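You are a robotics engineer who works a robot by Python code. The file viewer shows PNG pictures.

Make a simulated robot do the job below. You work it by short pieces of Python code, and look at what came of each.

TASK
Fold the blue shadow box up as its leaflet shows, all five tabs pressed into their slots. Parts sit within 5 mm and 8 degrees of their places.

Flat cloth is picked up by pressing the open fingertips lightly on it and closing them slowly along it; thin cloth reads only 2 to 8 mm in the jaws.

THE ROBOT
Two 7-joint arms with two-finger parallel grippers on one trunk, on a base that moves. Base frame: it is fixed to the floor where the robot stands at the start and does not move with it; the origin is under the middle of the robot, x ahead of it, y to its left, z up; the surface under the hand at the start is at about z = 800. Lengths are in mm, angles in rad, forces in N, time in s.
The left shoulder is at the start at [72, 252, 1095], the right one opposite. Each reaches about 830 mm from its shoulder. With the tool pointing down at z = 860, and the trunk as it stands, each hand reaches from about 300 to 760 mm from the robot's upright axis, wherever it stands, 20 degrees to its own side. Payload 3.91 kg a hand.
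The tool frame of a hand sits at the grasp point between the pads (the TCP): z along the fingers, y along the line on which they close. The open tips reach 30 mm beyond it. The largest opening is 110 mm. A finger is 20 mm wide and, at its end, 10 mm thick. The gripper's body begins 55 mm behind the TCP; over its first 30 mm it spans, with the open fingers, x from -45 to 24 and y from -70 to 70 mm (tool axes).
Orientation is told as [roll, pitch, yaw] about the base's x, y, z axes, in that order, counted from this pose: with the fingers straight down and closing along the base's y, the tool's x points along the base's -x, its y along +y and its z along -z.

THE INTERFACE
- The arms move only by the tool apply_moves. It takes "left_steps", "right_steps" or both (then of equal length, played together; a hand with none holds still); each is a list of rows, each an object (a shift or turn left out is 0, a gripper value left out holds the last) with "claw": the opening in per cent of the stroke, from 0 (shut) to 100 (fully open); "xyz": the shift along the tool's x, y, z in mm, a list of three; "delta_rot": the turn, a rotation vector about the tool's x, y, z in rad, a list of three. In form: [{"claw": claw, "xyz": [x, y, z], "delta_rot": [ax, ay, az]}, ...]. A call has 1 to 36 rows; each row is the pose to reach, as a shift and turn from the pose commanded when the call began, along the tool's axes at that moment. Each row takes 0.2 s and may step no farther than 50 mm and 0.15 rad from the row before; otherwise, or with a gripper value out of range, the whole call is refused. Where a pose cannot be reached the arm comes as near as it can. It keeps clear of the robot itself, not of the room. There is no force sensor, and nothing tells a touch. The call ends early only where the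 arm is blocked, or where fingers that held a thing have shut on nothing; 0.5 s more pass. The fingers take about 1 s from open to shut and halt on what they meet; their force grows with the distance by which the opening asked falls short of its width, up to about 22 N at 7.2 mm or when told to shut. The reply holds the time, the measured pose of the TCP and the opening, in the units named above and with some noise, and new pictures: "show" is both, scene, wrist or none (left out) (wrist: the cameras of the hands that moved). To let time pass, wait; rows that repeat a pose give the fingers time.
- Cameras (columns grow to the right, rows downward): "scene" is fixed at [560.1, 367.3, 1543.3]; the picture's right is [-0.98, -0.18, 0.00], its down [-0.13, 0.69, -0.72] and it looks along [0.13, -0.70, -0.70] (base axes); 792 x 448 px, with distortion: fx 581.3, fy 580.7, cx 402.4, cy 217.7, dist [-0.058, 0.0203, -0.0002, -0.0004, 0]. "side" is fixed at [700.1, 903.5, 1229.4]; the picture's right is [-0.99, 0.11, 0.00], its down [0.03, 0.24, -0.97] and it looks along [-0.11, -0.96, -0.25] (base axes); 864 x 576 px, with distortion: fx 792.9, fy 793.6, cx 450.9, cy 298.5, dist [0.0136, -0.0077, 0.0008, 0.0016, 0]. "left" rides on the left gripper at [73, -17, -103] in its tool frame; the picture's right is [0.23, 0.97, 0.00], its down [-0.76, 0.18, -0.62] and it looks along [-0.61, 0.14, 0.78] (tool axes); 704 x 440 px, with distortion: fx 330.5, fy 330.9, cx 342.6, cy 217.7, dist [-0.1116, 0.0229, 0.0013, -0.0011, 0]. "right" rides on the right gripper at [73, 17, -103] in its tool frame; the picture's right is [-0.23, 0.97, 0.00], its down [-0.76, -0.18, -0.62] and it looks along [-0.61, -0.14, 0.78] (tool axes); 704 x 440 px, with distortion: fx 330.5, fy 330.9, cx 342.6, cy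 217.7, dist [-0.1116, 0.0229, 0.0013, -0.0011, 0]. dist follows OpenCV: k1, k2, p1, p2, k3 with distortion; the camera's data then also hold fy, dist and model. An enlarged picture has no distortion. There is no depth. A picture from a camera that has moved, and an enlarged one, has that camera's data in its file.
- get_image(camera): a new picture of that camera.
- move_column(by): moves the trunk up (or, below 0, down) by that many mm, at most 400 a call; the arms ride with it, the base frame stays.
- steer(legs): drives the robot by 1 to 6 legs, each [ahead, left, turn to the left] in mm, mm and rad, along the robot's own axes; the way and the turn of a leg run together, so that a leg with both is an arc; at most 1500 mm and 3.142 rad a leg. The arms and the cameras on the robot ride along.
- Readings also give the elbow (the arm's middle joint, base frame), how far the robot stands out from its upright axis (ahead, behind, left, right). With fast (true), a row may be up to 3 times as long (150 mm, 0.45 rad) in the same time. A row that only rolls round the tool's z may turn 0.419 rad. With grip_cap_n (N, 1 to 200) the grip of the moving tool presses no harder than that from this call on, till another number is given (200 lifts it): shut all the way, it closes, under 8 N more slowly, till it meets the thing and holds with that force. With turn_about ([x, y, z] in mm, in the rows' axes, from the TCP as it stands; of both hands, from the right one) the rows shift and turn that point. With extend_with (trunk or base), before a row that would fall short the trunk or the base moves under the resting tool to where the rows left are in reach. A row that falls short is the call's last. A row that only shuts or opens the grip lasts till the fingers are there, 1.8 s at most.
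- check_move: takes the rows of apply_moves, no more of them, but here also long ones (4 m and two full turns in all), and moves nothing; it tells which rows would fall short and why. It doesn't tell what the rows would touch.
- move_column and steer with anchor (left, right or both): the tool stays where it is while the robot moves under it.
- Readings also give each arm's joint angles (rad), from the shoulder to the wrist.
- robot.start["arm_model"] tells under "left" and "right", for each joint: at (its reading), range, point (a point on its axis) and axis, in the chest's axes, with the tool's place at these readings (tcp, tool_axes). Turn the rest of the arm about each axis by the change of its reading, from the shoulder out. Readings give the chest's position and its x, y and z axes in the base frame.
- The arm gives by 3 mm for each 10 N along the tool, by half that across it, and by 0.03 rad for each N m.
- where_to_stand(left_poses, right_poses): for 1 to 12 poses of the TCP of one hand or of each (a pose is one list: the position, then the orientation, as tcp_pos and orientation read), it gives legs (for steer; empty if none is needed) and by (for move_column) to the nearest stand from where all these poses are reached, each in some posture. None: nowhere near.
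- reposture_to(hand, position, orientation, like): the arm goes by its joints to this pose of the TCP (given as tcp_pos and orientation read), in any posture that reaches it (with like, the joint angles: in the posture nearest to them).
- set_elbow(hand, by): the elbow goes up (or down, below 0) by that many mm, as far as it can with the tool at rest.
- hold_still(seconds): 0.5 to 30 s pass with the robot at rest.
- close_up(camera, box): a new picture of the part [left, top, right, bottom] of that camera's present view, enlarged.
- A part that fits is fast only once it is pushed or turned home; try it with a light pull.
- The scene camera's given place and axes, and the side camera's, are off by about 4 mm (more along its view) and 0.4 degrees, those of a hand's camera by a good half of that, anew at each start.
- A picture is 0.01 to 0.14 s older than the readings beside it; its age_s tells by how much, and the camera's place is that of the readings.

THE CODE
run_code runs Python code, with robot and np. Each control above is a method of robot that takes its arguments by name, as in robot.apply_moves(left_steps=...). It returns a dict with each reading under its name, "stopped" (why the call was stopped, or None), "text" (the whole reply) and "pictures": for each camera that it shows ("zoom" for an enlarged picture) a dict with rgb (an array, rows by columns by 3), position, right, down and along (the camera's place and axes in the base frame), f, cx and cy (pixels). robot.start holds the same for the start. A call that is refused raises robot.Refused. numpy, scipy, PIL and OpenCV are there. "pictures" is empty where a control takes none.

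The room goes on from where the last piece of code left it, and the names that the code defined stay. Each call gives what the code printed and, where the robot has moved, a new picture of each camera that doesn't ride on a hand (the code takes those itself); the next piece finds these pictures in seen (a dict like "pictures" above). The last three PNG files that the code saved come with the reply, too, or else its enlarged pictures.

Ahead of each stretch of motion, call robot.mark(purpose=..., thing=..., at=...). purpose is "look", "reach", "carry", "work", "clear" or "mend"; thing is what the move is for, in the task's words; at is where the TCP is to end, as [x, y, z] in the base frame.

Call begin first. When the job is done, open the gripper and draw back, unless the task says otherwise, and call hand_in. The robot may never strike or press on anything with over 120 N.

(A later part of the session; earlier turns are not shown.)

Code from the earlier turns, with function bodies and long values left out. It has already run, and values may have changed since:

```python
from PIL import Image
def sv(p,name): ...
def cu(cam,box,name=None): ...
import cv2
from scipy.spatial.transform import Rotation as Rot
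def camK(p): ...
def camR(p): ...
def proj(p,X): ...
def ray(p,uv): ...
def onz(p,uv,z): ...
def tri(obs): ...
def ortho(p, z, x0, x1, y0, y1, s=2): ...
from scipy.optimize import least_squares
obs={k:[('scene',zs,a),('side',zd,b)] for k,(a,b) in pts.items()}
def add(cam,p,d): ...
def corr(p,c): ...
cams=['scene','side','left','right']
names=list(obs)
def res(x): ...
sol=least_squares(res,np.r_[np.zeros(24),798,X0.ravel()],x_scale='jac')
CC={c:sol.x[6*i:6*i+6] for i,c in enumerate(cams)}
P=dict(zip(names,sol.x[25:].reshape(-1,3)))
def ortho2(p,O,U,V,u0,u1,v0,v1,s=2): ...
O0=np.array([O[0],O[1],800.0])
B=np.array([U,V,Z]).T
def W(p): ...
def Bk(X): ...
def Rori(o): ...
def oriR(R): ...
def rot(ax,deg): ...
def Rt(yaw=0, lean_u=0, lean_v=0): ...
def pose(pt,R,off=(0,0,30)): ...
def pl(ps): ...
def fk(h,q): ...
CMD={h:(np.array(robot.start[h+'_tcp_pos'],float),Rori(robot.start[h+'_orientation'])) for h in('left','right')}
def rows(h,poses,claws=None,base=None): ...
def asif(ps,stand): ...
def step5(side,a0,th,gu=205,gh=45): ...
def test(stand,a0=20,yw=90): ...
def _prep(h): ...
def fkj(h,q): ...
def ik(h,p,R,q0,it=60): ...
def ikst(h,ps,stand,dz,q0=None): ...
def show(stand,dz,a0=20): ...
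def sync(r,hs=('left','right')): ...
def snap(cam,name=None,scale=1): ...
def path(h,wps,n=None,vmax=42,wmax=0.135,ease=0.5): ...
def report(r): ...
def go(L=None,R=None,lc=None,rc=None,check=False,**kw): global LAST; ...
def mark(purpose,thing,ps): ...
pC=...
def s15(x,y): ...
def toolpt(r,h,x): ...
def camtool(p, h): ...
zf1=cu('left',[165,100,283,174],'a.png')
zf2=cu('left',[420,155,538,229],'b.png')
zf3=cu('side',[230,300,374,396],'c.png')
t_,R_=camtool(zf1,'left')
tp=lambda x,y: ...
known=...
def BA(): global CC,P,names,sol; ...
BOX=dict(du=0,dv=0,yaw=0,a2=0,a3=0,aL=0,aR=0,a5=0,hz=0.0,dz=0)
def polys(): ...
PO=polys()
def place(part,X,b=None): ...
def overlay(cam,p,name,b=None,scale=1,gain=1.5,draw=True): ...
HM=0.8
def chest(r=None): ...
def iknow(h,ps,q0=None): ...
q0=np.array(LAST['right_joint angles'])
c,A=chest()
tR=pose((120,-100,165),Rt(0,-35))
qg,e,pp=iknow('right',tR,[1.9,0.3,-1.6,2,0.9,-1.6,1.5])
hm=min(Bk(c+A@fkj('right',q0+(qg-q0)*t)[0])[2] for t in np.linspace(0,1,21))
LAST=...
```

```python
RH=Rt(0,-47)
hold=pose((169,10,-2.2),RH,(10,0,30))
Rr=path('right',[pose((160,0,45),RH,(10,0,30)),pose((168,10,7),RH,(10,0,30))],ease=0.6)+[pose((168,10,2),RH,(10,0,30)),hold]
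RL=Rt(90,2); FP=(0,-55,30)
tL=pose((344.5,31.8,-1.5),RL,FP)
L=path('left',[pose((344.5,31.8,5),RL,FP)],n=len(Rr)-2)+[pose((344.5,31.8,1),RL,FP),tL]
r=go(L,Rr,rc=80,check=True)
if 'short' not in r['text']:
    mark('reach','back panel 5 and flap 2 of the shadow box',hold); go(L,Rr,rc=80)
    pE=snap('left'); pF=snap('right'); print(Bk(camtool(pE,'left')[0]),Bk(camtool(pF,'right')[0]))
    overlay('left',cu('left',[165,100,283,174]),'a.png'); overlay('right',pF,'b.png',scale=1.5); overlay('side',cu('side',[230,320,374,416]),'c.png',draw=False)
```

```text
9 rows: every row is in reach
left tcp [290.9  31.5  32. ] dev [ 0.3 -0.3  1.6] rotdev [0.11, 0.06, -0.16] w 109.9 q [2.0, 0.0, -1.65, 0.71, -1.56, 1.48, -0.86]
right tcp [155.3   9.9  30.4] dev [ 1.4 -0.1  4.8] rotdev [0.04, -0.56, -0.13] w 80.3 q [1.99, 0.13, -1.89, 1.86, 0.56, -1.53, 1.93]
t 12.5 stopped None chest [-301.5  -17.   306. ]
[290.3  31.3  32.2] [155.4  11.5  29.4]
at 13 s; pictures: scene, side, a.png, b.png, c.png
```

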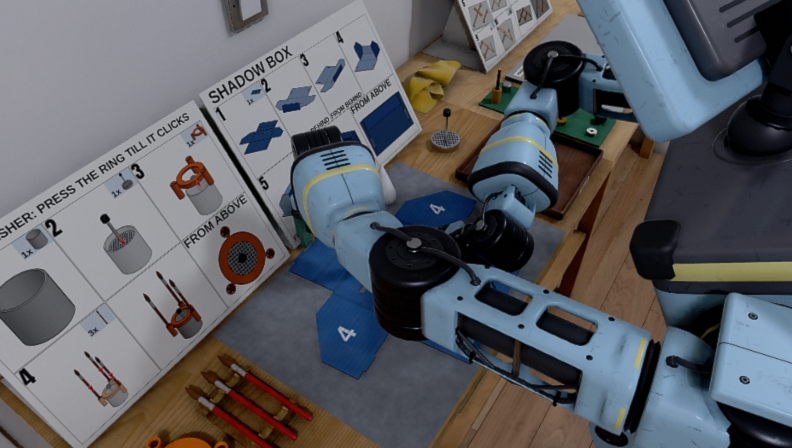

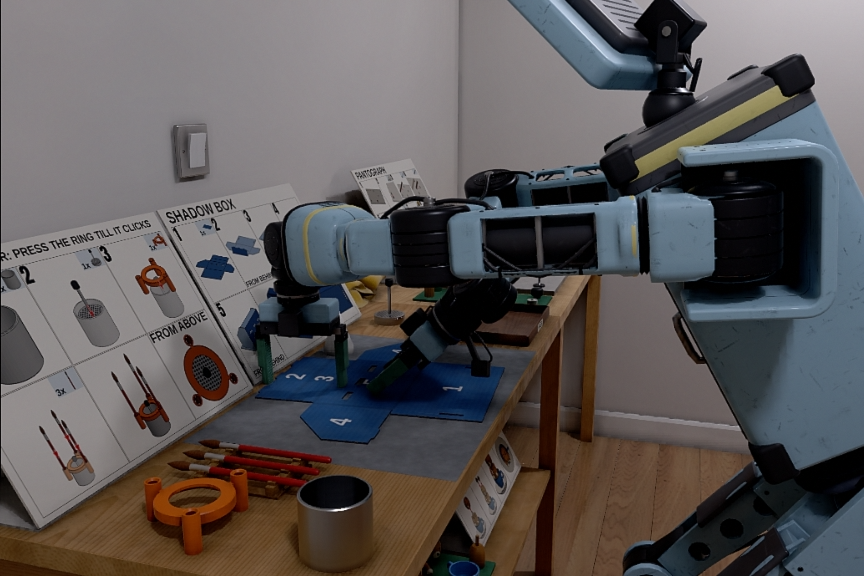

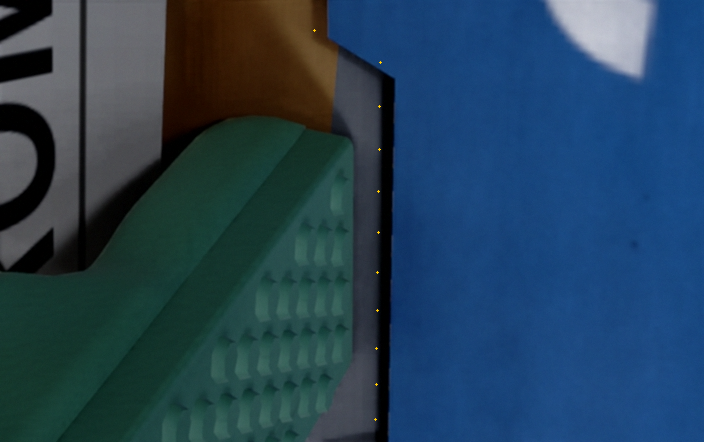

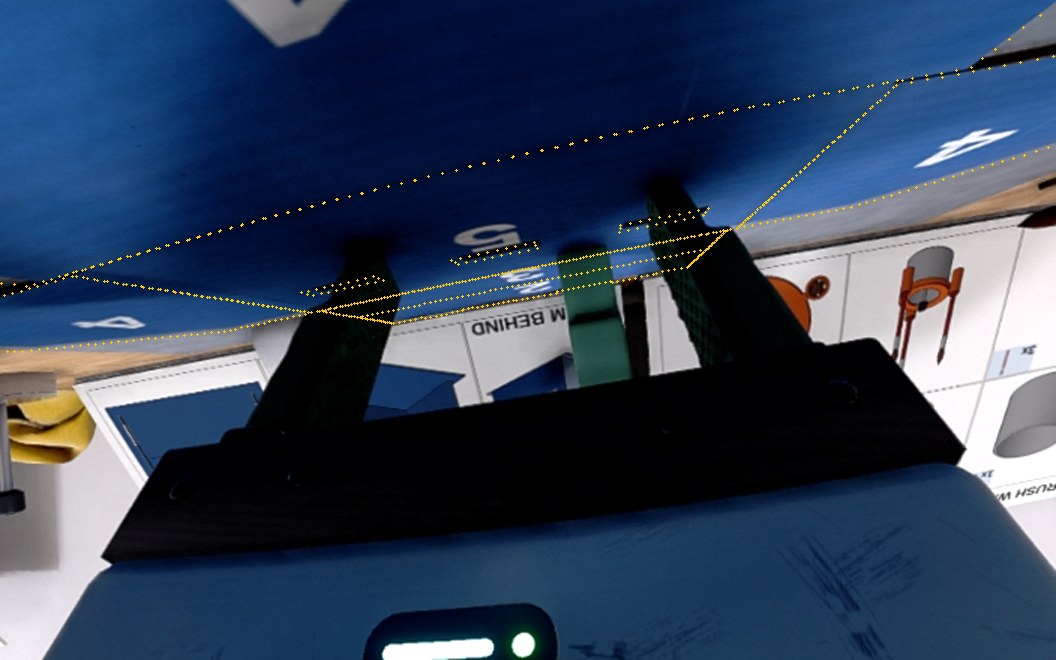

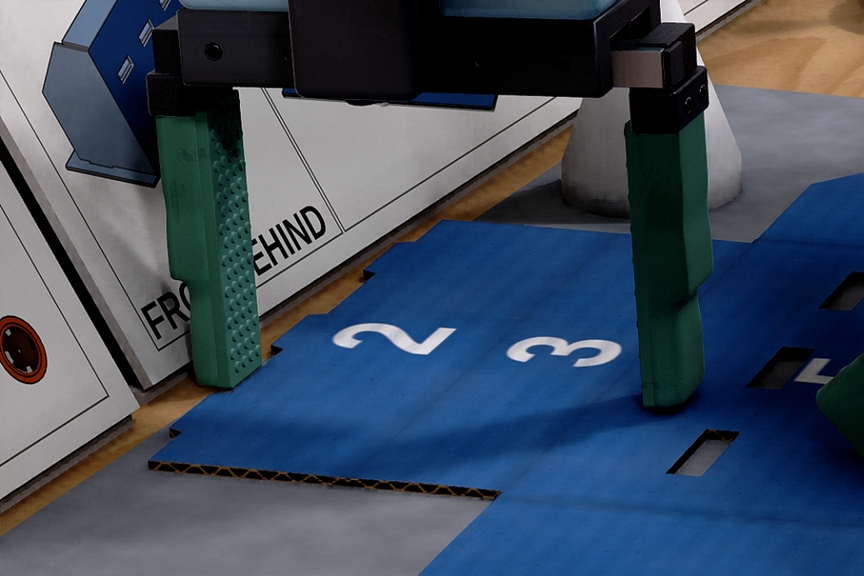

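```python
HM=1.3
def arc2(th,r,c=(290,0.7),e=-1.3,R=None,v=31.8,off=FP):
    t=np.radians(th); return pose((c[0]+r*np.cos(t)-e*np.sin(t),v,c[1]+r*np.sin(t)+e*np.cos(t)),RL if R is None else R,off)
L=[pose((341,31.8,-2.1),RL,FP),pose((338.8,31.8,-2.0),RL,FP),pose((338.8,31.8,-1.2),RL,FP)]+[arc2(t,48.8) for t in(2,6,12,19,27,35,43,50)]
mark('work','flap 2 of the shadow box',L[-1]); go(L)
BOX.update(du=-1.2,a2=50)
overlay('left',cu('left',[165,100,283,174]),'a.png',draw=False); overlay('right',snap('right'),'b.png',scale=1.5,draw=False); overlay('side',cu('side',[230,320,374,416]),'c.png')
```

```text
left tcp [268.6  30.1  70.3] dev [ 0.1 -1.7  1.2] rotdev [0.06, 0.01, 0.01] w 109.9 q [2.08, 0.1, -1.66, 0.95, -1.5, 1.51, -0.72]
right tcp [155.2  10.   30.3] dev [1.4 0.  4.7] rotdev [0.04, -0.5, 0.04] w 80.3 q [2.0, 0.13, -1.9, 1.87, 0.56, -1.53, 1.93]
t 15.3 stopped None chest [-301.3  -17.   305.6]
at 15 s; pictures: scene, side, a.png, b.png, c.png
```

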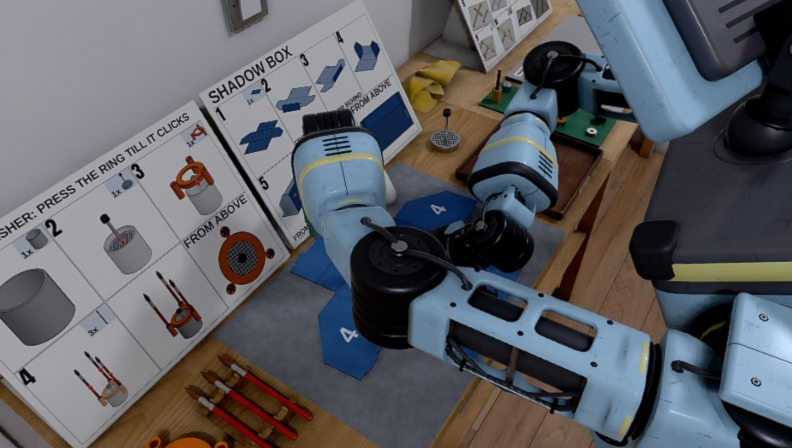

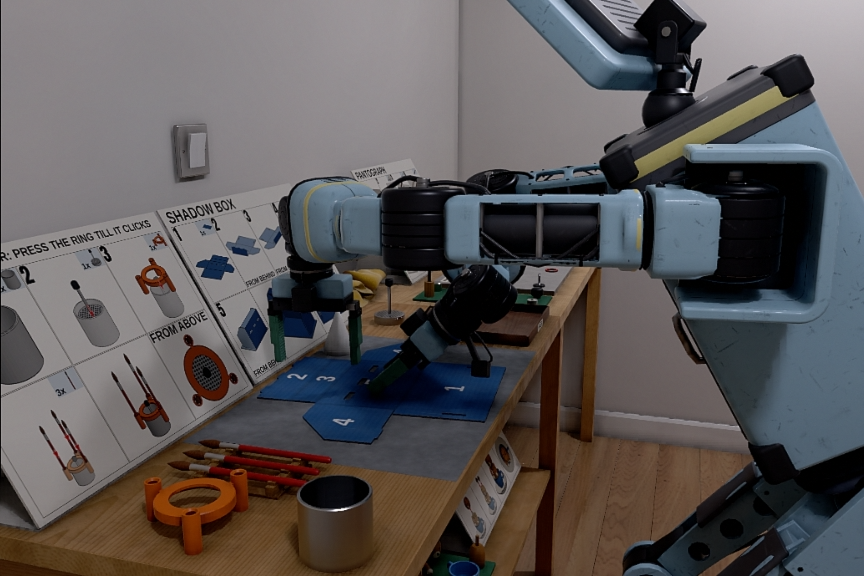

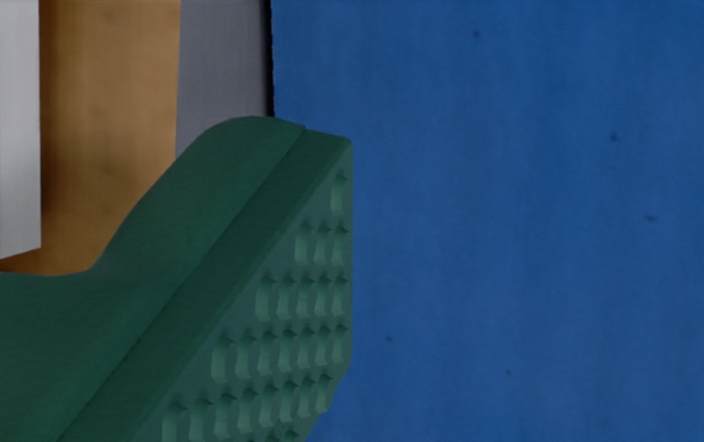

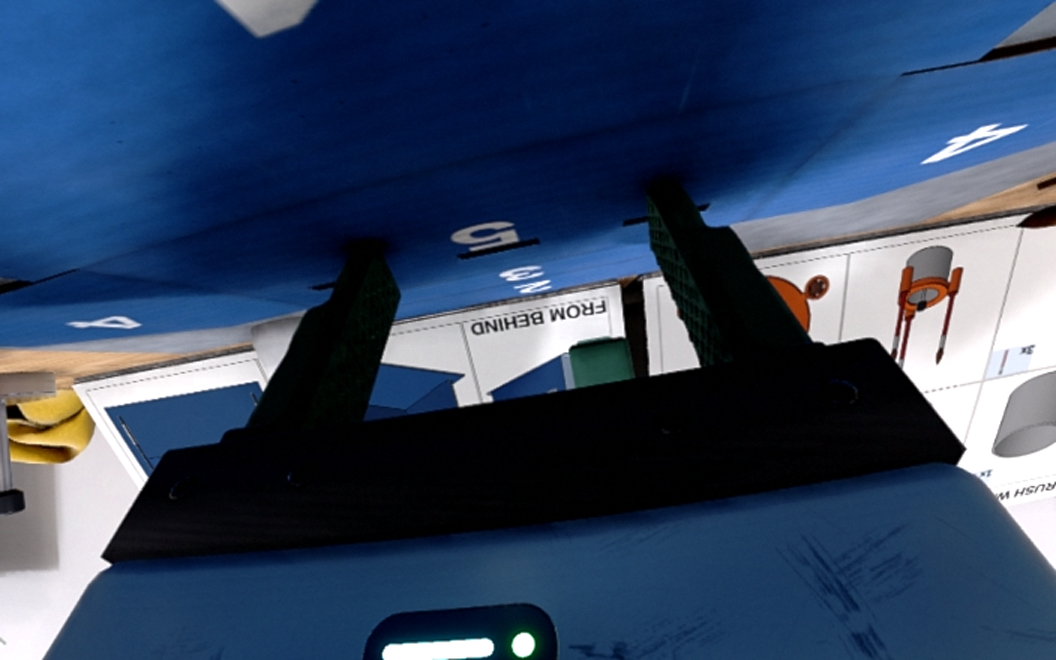

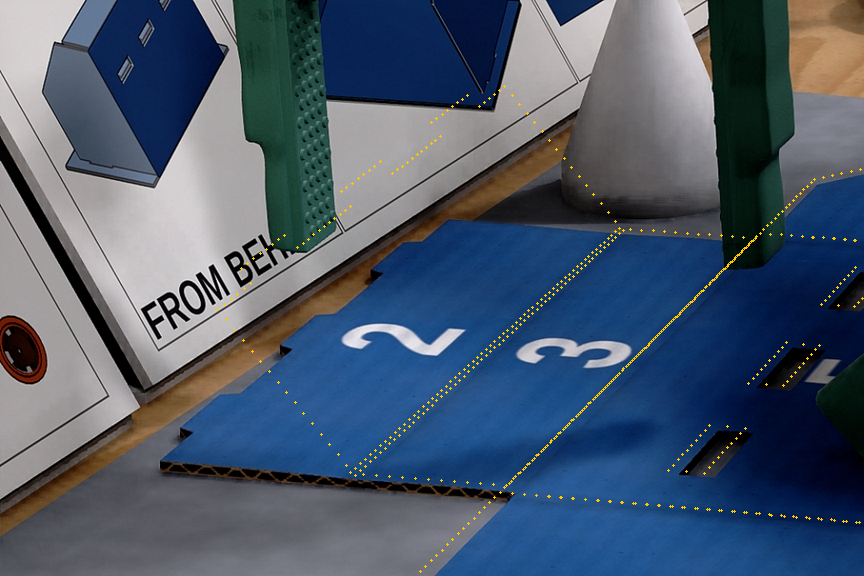

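```python
BOX.update(du=-3.9,a2=0)
hold=pose((168.5,10,-5.5),RH,(10,0,30))
tL=pose((341.3,31.8,-2.2),RL,FP)
L=path('left',[pose((340,31.8,16),RL,FP),pose((341.3,31.8,4),RL,FP)],n=4)+[tL,tL]
mark('mend','flap 2 of the shadow box',tL); go(L,path('right',[hold],n=3))
overlay('left',cu('left',[165,100,283,174]),'a.png',draw=False)
r=go([tL],lc=0,grip_cap_n=4)
overlay('left',cu('left',[165,100,283,174]),'b.png',draw=False); overlay('side',cu('side',[230,320,374,416]),'c.png')
```

```text
left tcp [288.2  30.7  32. ] dev [ 0.8 -1.1  2.3] rotdev [-0.0, -0.05, -0.1] w 109.6 q [2.01, 0.02, -1.68, 0.75, -1.52, 1.46, -0.84]
right tcp [154.9  10.2  30.1] dev [1.5 0.2 7.8] rotdev [0.08, -1.01, 0.03] w 80.3 q [1.99, 0.12, -1.9, 1.86, 0.56, -1.53, 1.93]
t 16.7 stopped None chest [-302.   -17.1  305.7]
left tcp [290.6  30.8  31.7] dev [ 3.2 -1.   2. ] rotdev [-0.23, -0.34, -0.05] w 97.3 q [2.01, 0.02, -1.68, 0.75, -1.53, 1.45, -0.84]
right tcp [153.4  10.4  29.8] dev [0.1 0.4 7.5] rotdev [0.08, -1.01, 0.03] w 80.3 q [1.99, 0.12, -1.9, 1.87, 0.55, -1.53, 1.93]
t 21.9 stopped None chest [-301.2  -17.1  305.6]
at 22 s; pictures: scene, side, a.png, b.png, c.png
```

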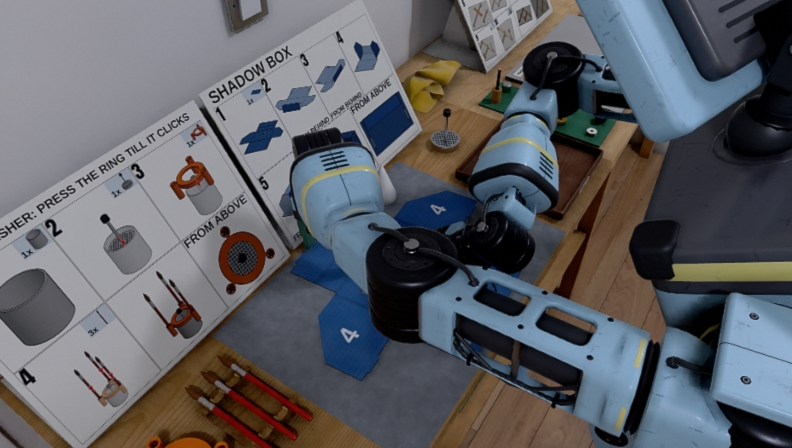

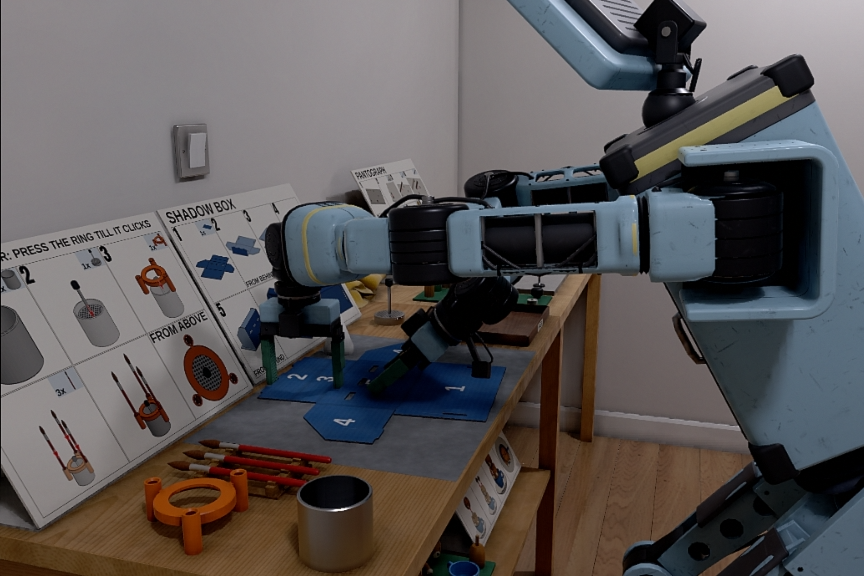

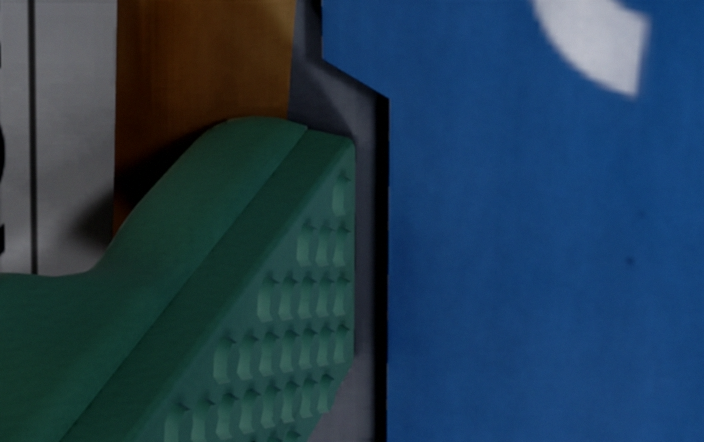

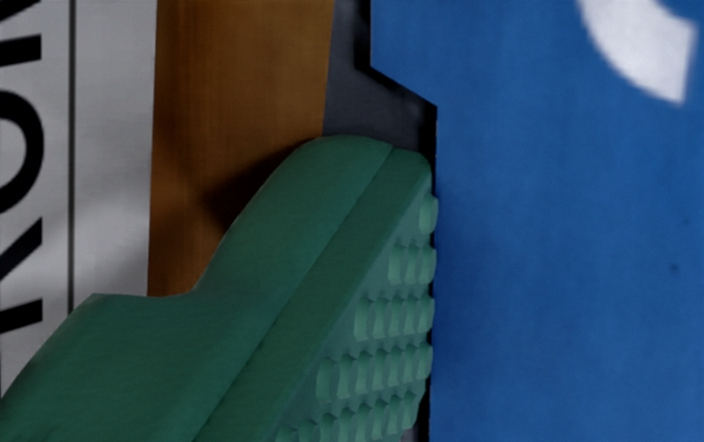

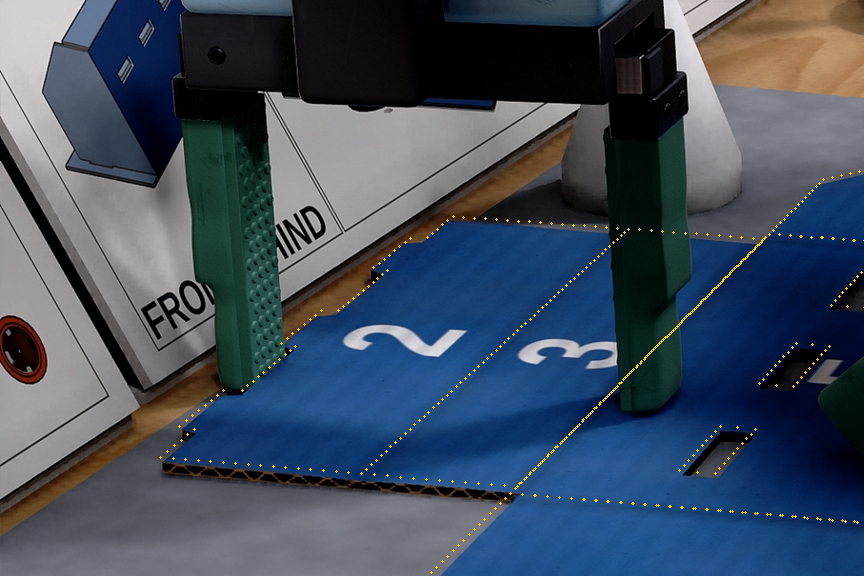

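```python
def shift(h,d,n=1,ease=0.0):
    p,R=CMD[h]; return path(h,[(p+B@np.array(d,float),R)],n=n,ease=ease)
L=shift('left',[0,0,9],n=3)
mark('work','flap 2 of the shadow box',L[-1]); go(L)
overlay('left',cu('left',[165,80,365,205]),'b.png',draw=False); overlay('side',cu('side',[230,320,374,416]),'c.png')
```

```text
left tcp [289.2  31.1  39.3] dev [ 1.8 -0.7  0.6] rotdev [-0.11, -0.34, 0.01] w 97.0 q [2.02, 0.02, -1.68, 0.76, -1.52, 1.46, -0.84]
right tcp [153.4  10.6  29.8] dev [0.  0.6 7.5] rotdev [0.08, -1.01, 0.03] w 80.3 q [1.99, 0.12, -1.9, 1.87, 0.56, -1.53, 1.93]
t 23.0 stopped None chest [-301.2  -17.   305.6]
at 23 s; pictures: scene, side, b.png, c.png
```

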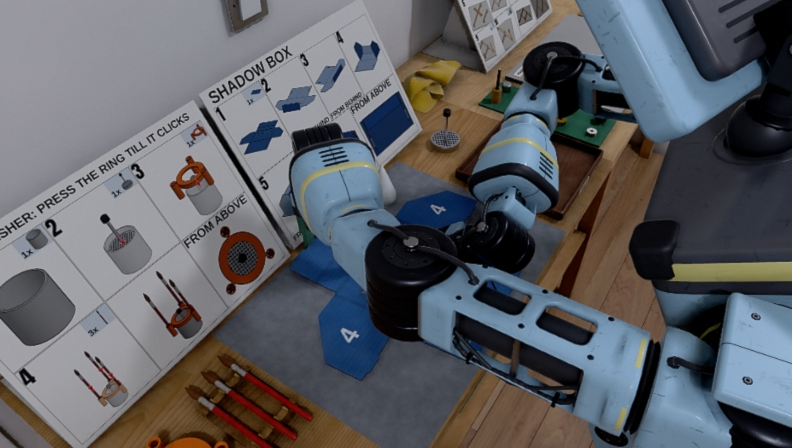

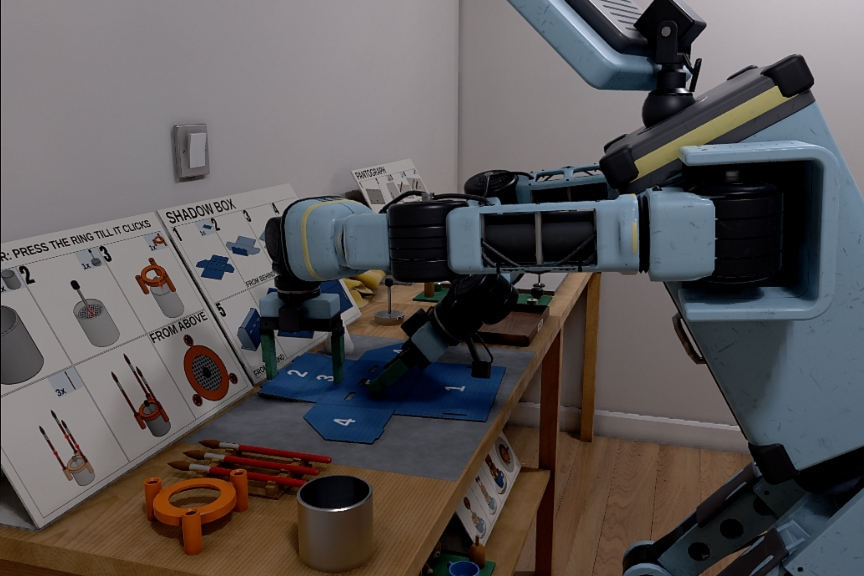

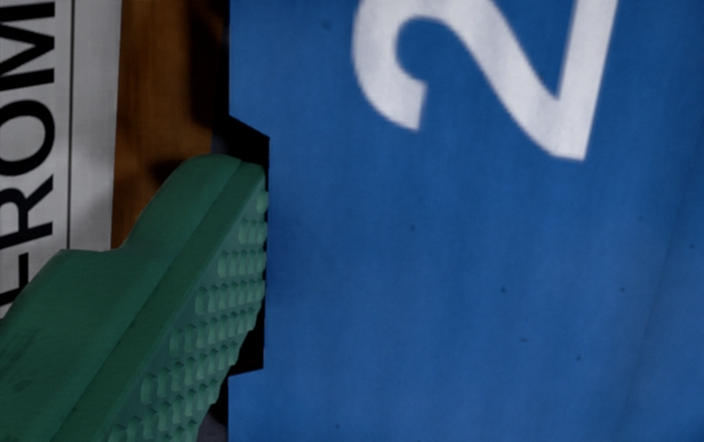

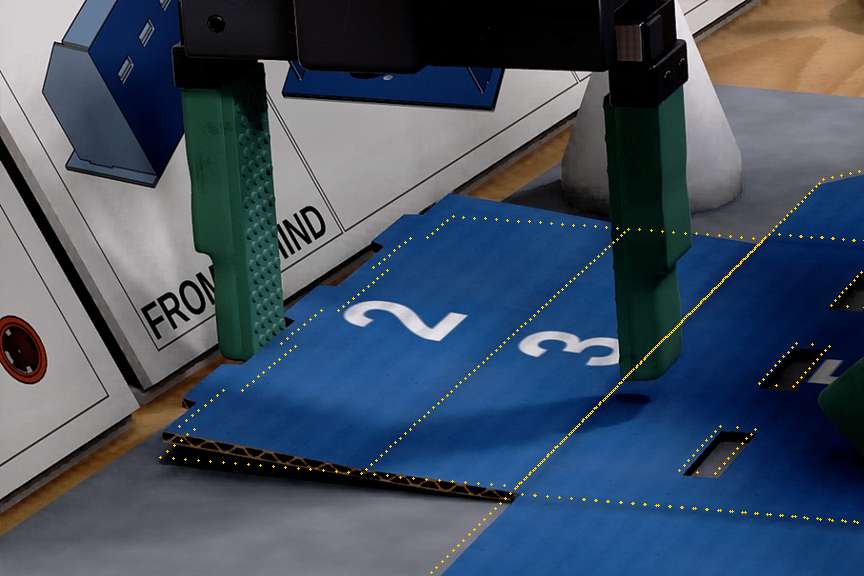

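```python
HM=0.3; BOX.update(du=-4.5)
L=shift('left',[-1,0,23],n=6)
mark('work','flap 2 of the shadow box',L[-1]); go(L)
BOX.update(a2=33,a3=1)
overlay('left',cu('left',[165,80,365,205]),'b.png',draw=False); overlay('side',cu('side',[230,320,374,416]),'c.png')
```

```text
left tcp [289.5  31.3  63.4] dev [ 3.1 -0.5  1.7] rotdev [0.17, -0.28, 0.24] w 86.3 q [2.06, 0.03, -1.66, 0.78, -1.51, 1.5, -0.82]
right tcp [153.6  10.6  29.8] dev [0.2 0.6 7.5] rotdev [0.12, -0.96, 0.12] w 80.3 q [1.99, 0.12, -1.9, 1.87, 0.56, -1.53, 1.93]
t 25.0 stopped None chest [-301.1  -17.2  305.7]
at 25 s; pictures: scene, side, b.png, c.png
```

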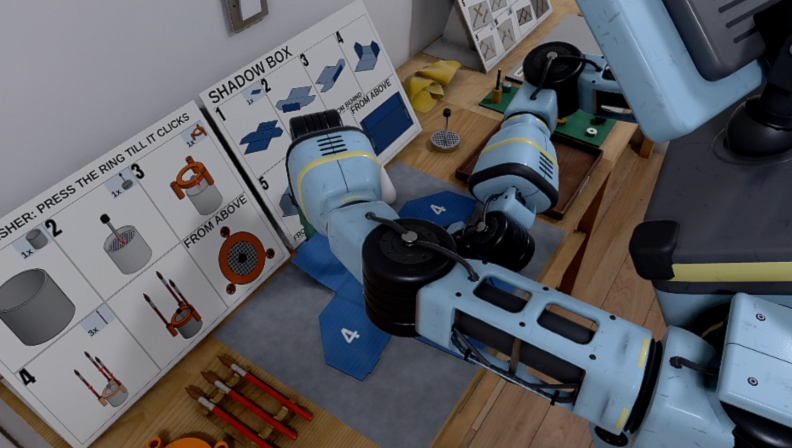

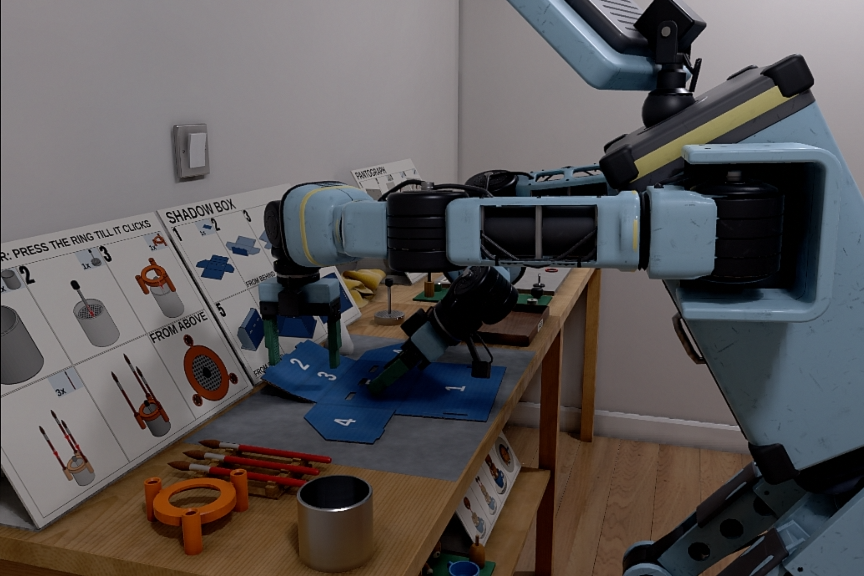

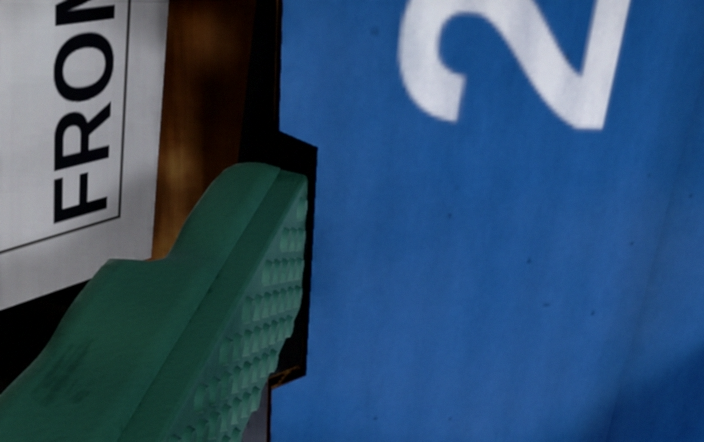

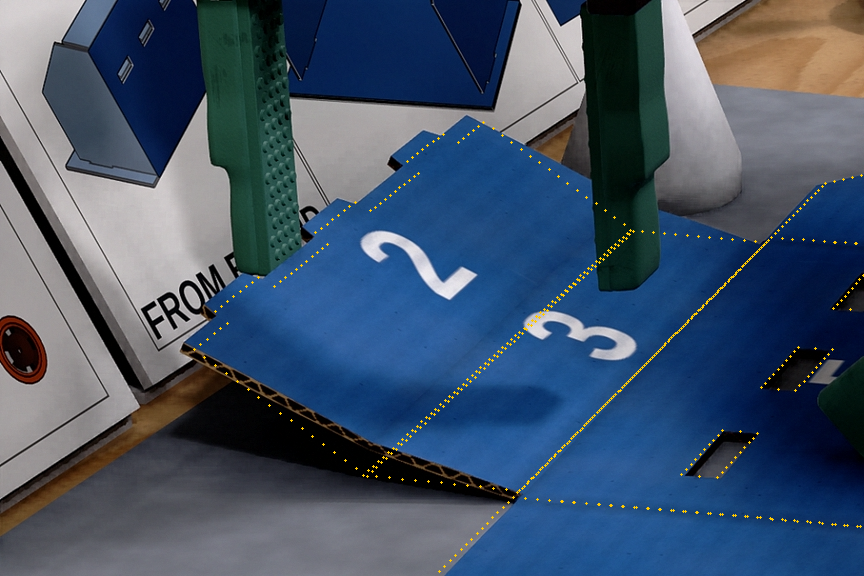

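```python
L=shift('left',[-2,0,17],n=5)
mark('work','flap 2 of the shadow box',L[-1]); go(L)
BOX.update(a2=25,a3=16)
overlay('left',cu('left',[165,80,365,205]),'b.png',draw=False); overlay('side',cu('side',[230,320,374,416]),'c.png')
```

```text
left tcp [285.8  30.7  79.5] dev [ 1.4 -1.1  0.8] rotdev [0.06, -0.28, 0.24] w 76.7 q [2.09, 0.05, -1.65, 0.82, -1.5, 1.52, -0.8]
right tcp [153.7  10.5  29.8] dev [0.4 0.5 7.5] rotdev [0.12, -0.96, 0.12] w 80.3 q [1.99, 0.12, -1.9, 1.87, 0.56, -1.53, 1.93]
t 26.7 stopped None chest [-301.2  -17.   305.7]
at 27 s; pictures: scene, side, b.png, c.png
```

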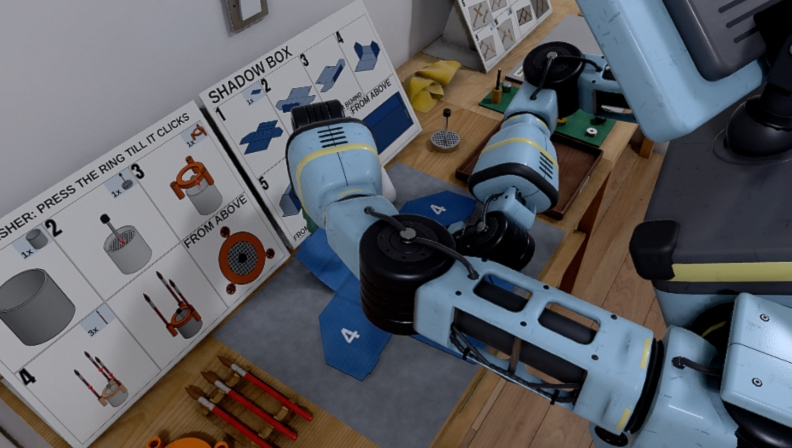

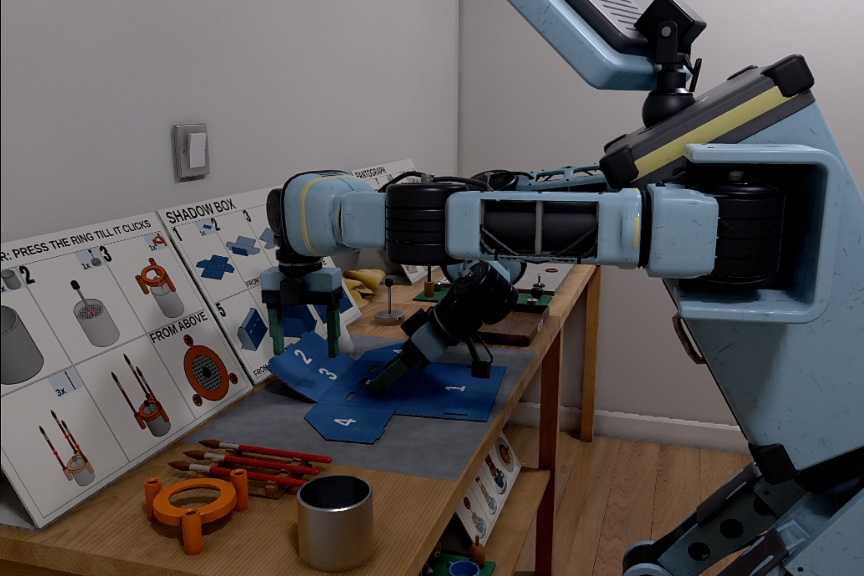

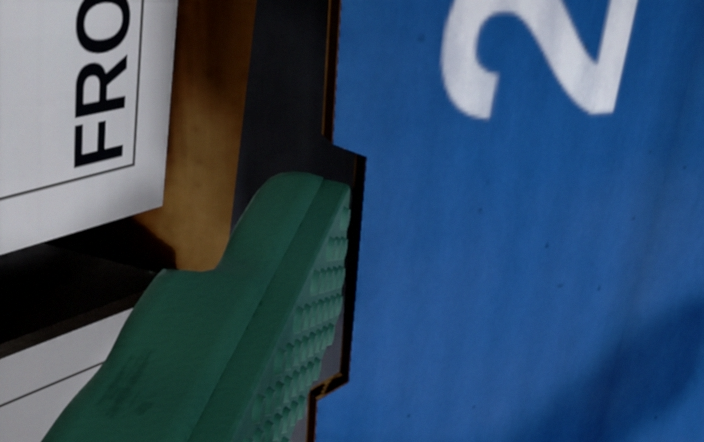

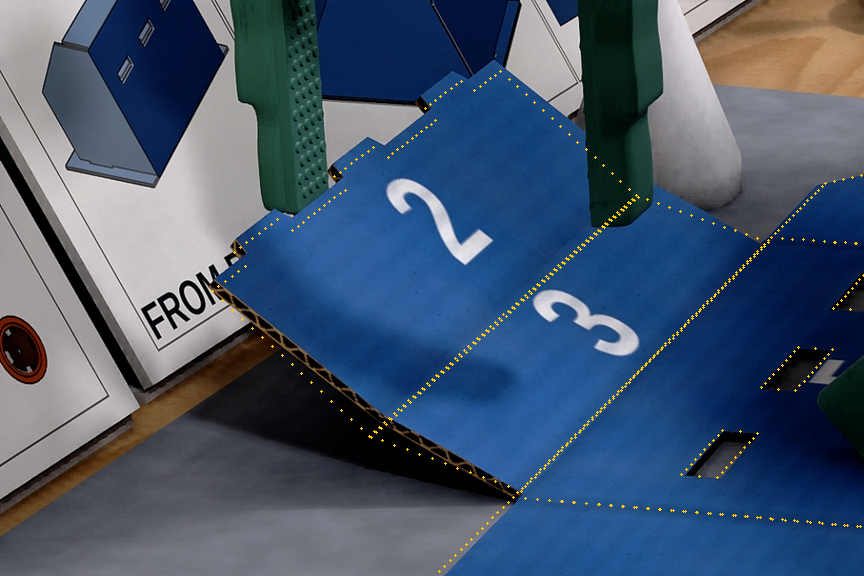

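```python
FP=(0,-13,30)
p,R=CMD['left']; print(Bk(p+R@np.array(FP)))
L=[pose((296.3,31.8,h),RL,FP) for h in(47.5,46.5,45,43.5,42)]+[pose(x,RL,FP) for x in[(292,31.8,41),(286,31.8,40.5),(280,31.8,40)]]
mark('work','flap 2 of the shadow box',L[-1]); go(L,lc=26,grip_cap_n=10)
BOX.update(a2=95,a3=5)
overlay('left',snap('left'),'b.png',scale=1.5); overlay('side',cu('side',[230,320,374,416]),'c.png')
```

```text
[296.3  31.8  48.3]
left tcp [272.1  34.6  74.9] dev [4.1 2.8 4.5] rotdev [0.35, -1.02, 0.52] w 28.6 q [2.08, 0.11, -1.66, 0.95, -1.52, 1.51, -0.72]
right tcp [151.1  11.   29.2] dev [-2.3  1.   6.9] rotdev [-0.77, -0.73, -0.21] w 80.4 q [1.99, 0.12, -1.9, 1.86, 0.56, -1.54, 1.92]
t 33.3 stopped None chest [-301.3  -16.5  305.7]
at 33 s; pictures: scene, side, b.png, c.png
```

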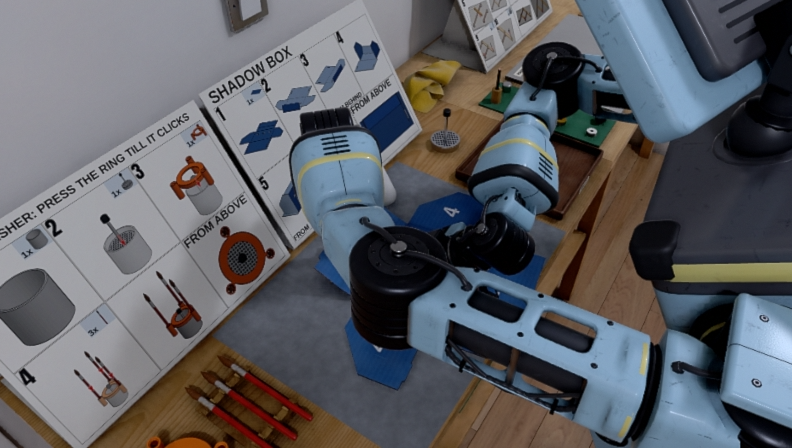

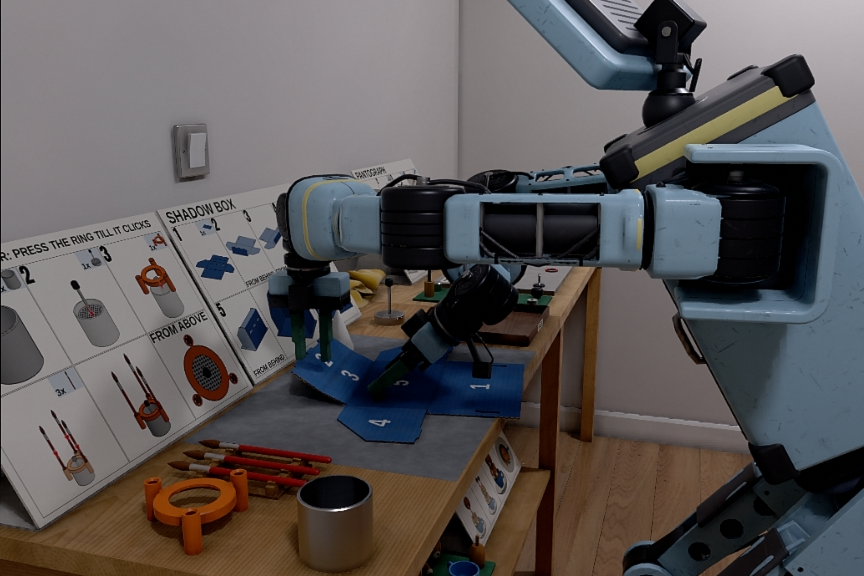

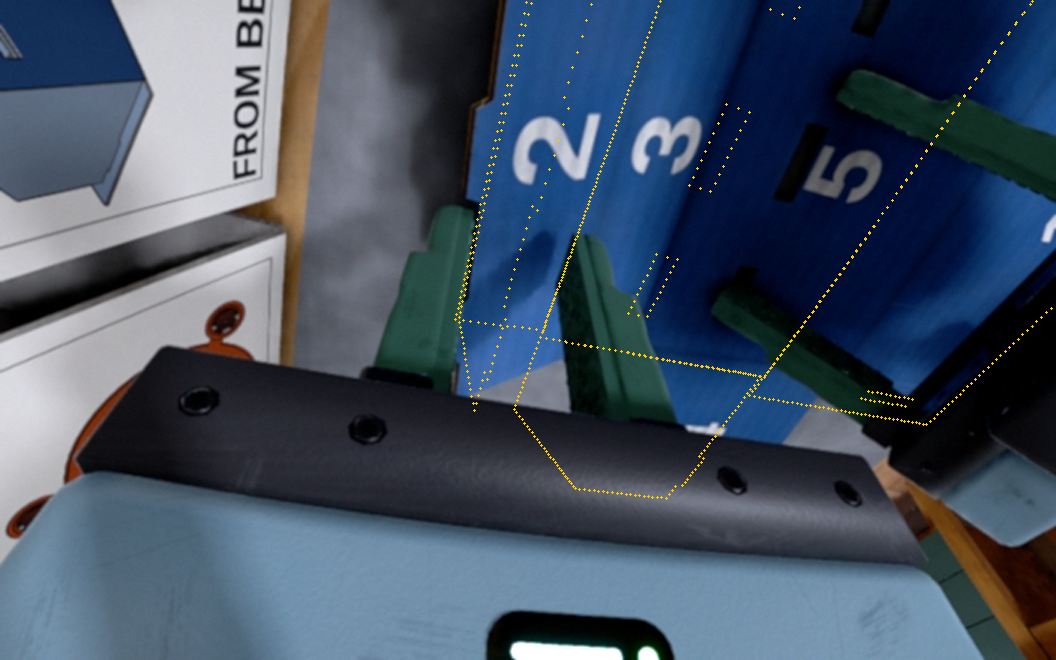

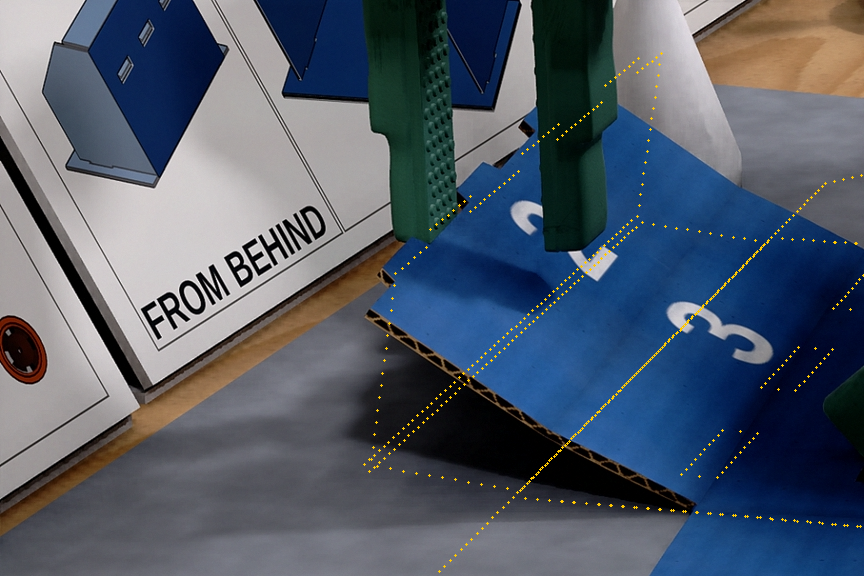

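```python
a1=cu('side',[280,325,424,421]); overlay('side',a1,'a.png',draw=False)
a2=cu('side',[320,325,536,469]); overlay('side',a2,'b.png',draw=False)
a3=cu('scene',[290,180,560,400]); overlay('scene',a3,'c.png',draw=False)
```

```text
at 33 s; pictures: a.png, b.png, c.png
```

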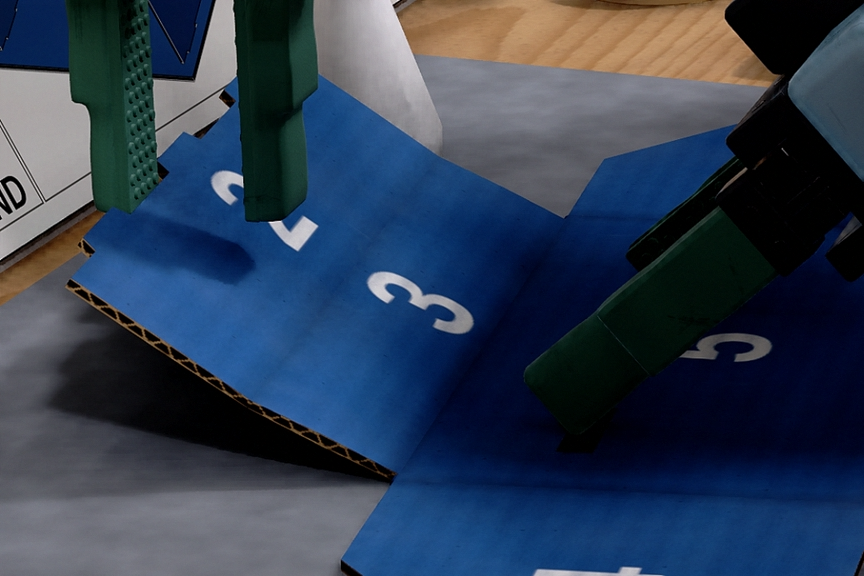

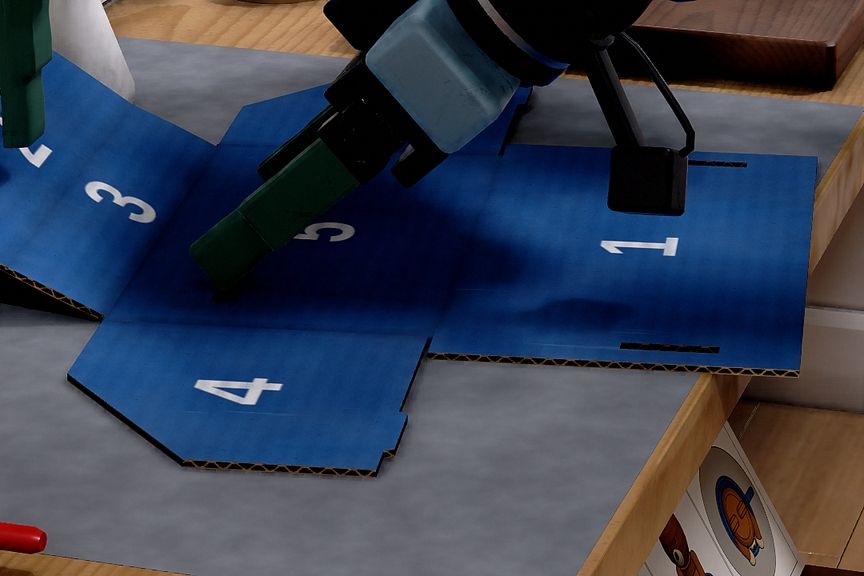

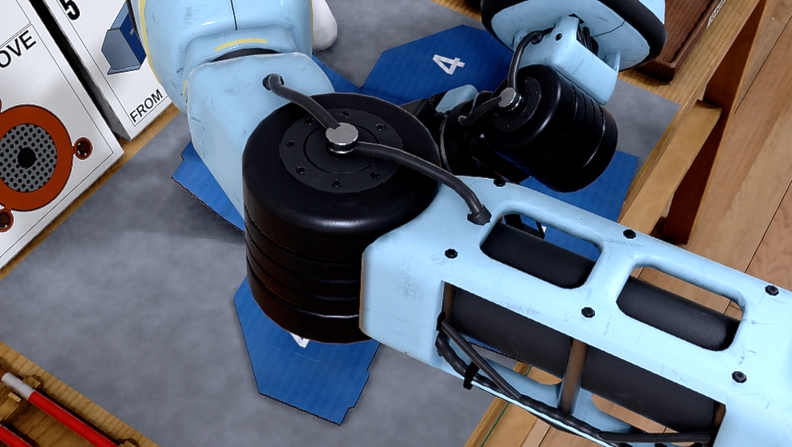

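```python
MP={'fl':('1',0,114),'fr':('1',0,-114),'l1':('L',132,214.2),'l2':('L',194.5,214.2),'l3':('L',250,150.5),'r1':('R',132,-214.2),'r2':('R',194.5,-214.2),'r3':('R',250,-150.5),
 '2l':('2',342,95.7),'2r':('2',342,-95.7),'3l':('3',290,95.7),'3r':('3',290,-95.7),'5l':('5',250,95.7),'5r':('5',250,-95.7),'1l':('1',130,114),'1r':('1',130,-114),
 'sl':('1',45.5,100.3),'sr':('1',45.5,-100.3),'bl':('5',210.5,62),'bm':('5',210.5,0),'br':('5',210.5,-62)}
def mp(k,b=None,side=1):
    part,u,v=MP[k] if isinstance(k,str) else k; return place(part,[[u,v,HM+1.5*side]],b)[0]
def fit(ob,keys):
    def f(x):
        b=dict(BOX); b.update(zip(keys,x)); r=[]
        for cam,p,d in ob:
            q=corr(p,CC[cam])
            for k,uv in d.items(): r+=list(proj(q,W(mp(k,b,uv[2] if len(uv)>2 else 1)))-uv[:2])
        return np.array(r)
    s=least_squares(f,[BOX[k]+0.01 for k in keys],loss='soft_l1',f_scale=2,diff_step=None,x_scale=1.0); BOX.update(zip(keys,[round(float(x),2) for x in s.x])); print(BOX); print(s.fun.round(0))
fit([('side',a1,{'2l':(72,279),'3l':(243,396),'5l':(396,471),'3r':(441,157),'5r':(564,217),'r3':(604,159)}),
     ('side',a2,{'l3':(67,374),'l2':(182,459),'l1':(377,470),'fl':(800,370),'fr':(817,157),'1l':(428,352)}),
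     ('scene',a3,{'l3':(234,298),'l2':(260,391),'l1':(341,423),'2l':(172,177),'r3':(385,51)})],['du','dv','yaw','a2','a3'])
overlay('side',a1,'a.png'); overlay('right',snap('right'),'b.png',scale=1.5,gain=2.5)
```

```text
{'du': -40.57, 'dv': -6.29, 'yaw': 4.85, 'a2': 8.71, 'a3': 24.99, 'aL': 0, 'aR': 0, 'a5': 0, 'hz': 0.0, 'dz': 0}
[-1. -1.  7.  4.  1.  1. -3. -2.  1.  0.  0. -2. -1.  0.  2.  1. -2.  0.
 -0. -0.  1. -0. -1. -1. -2. -1. -0.  0. -1.  0. -0. -1. -2. -1.]
at 33 s; pictures: a.png, b.png
```

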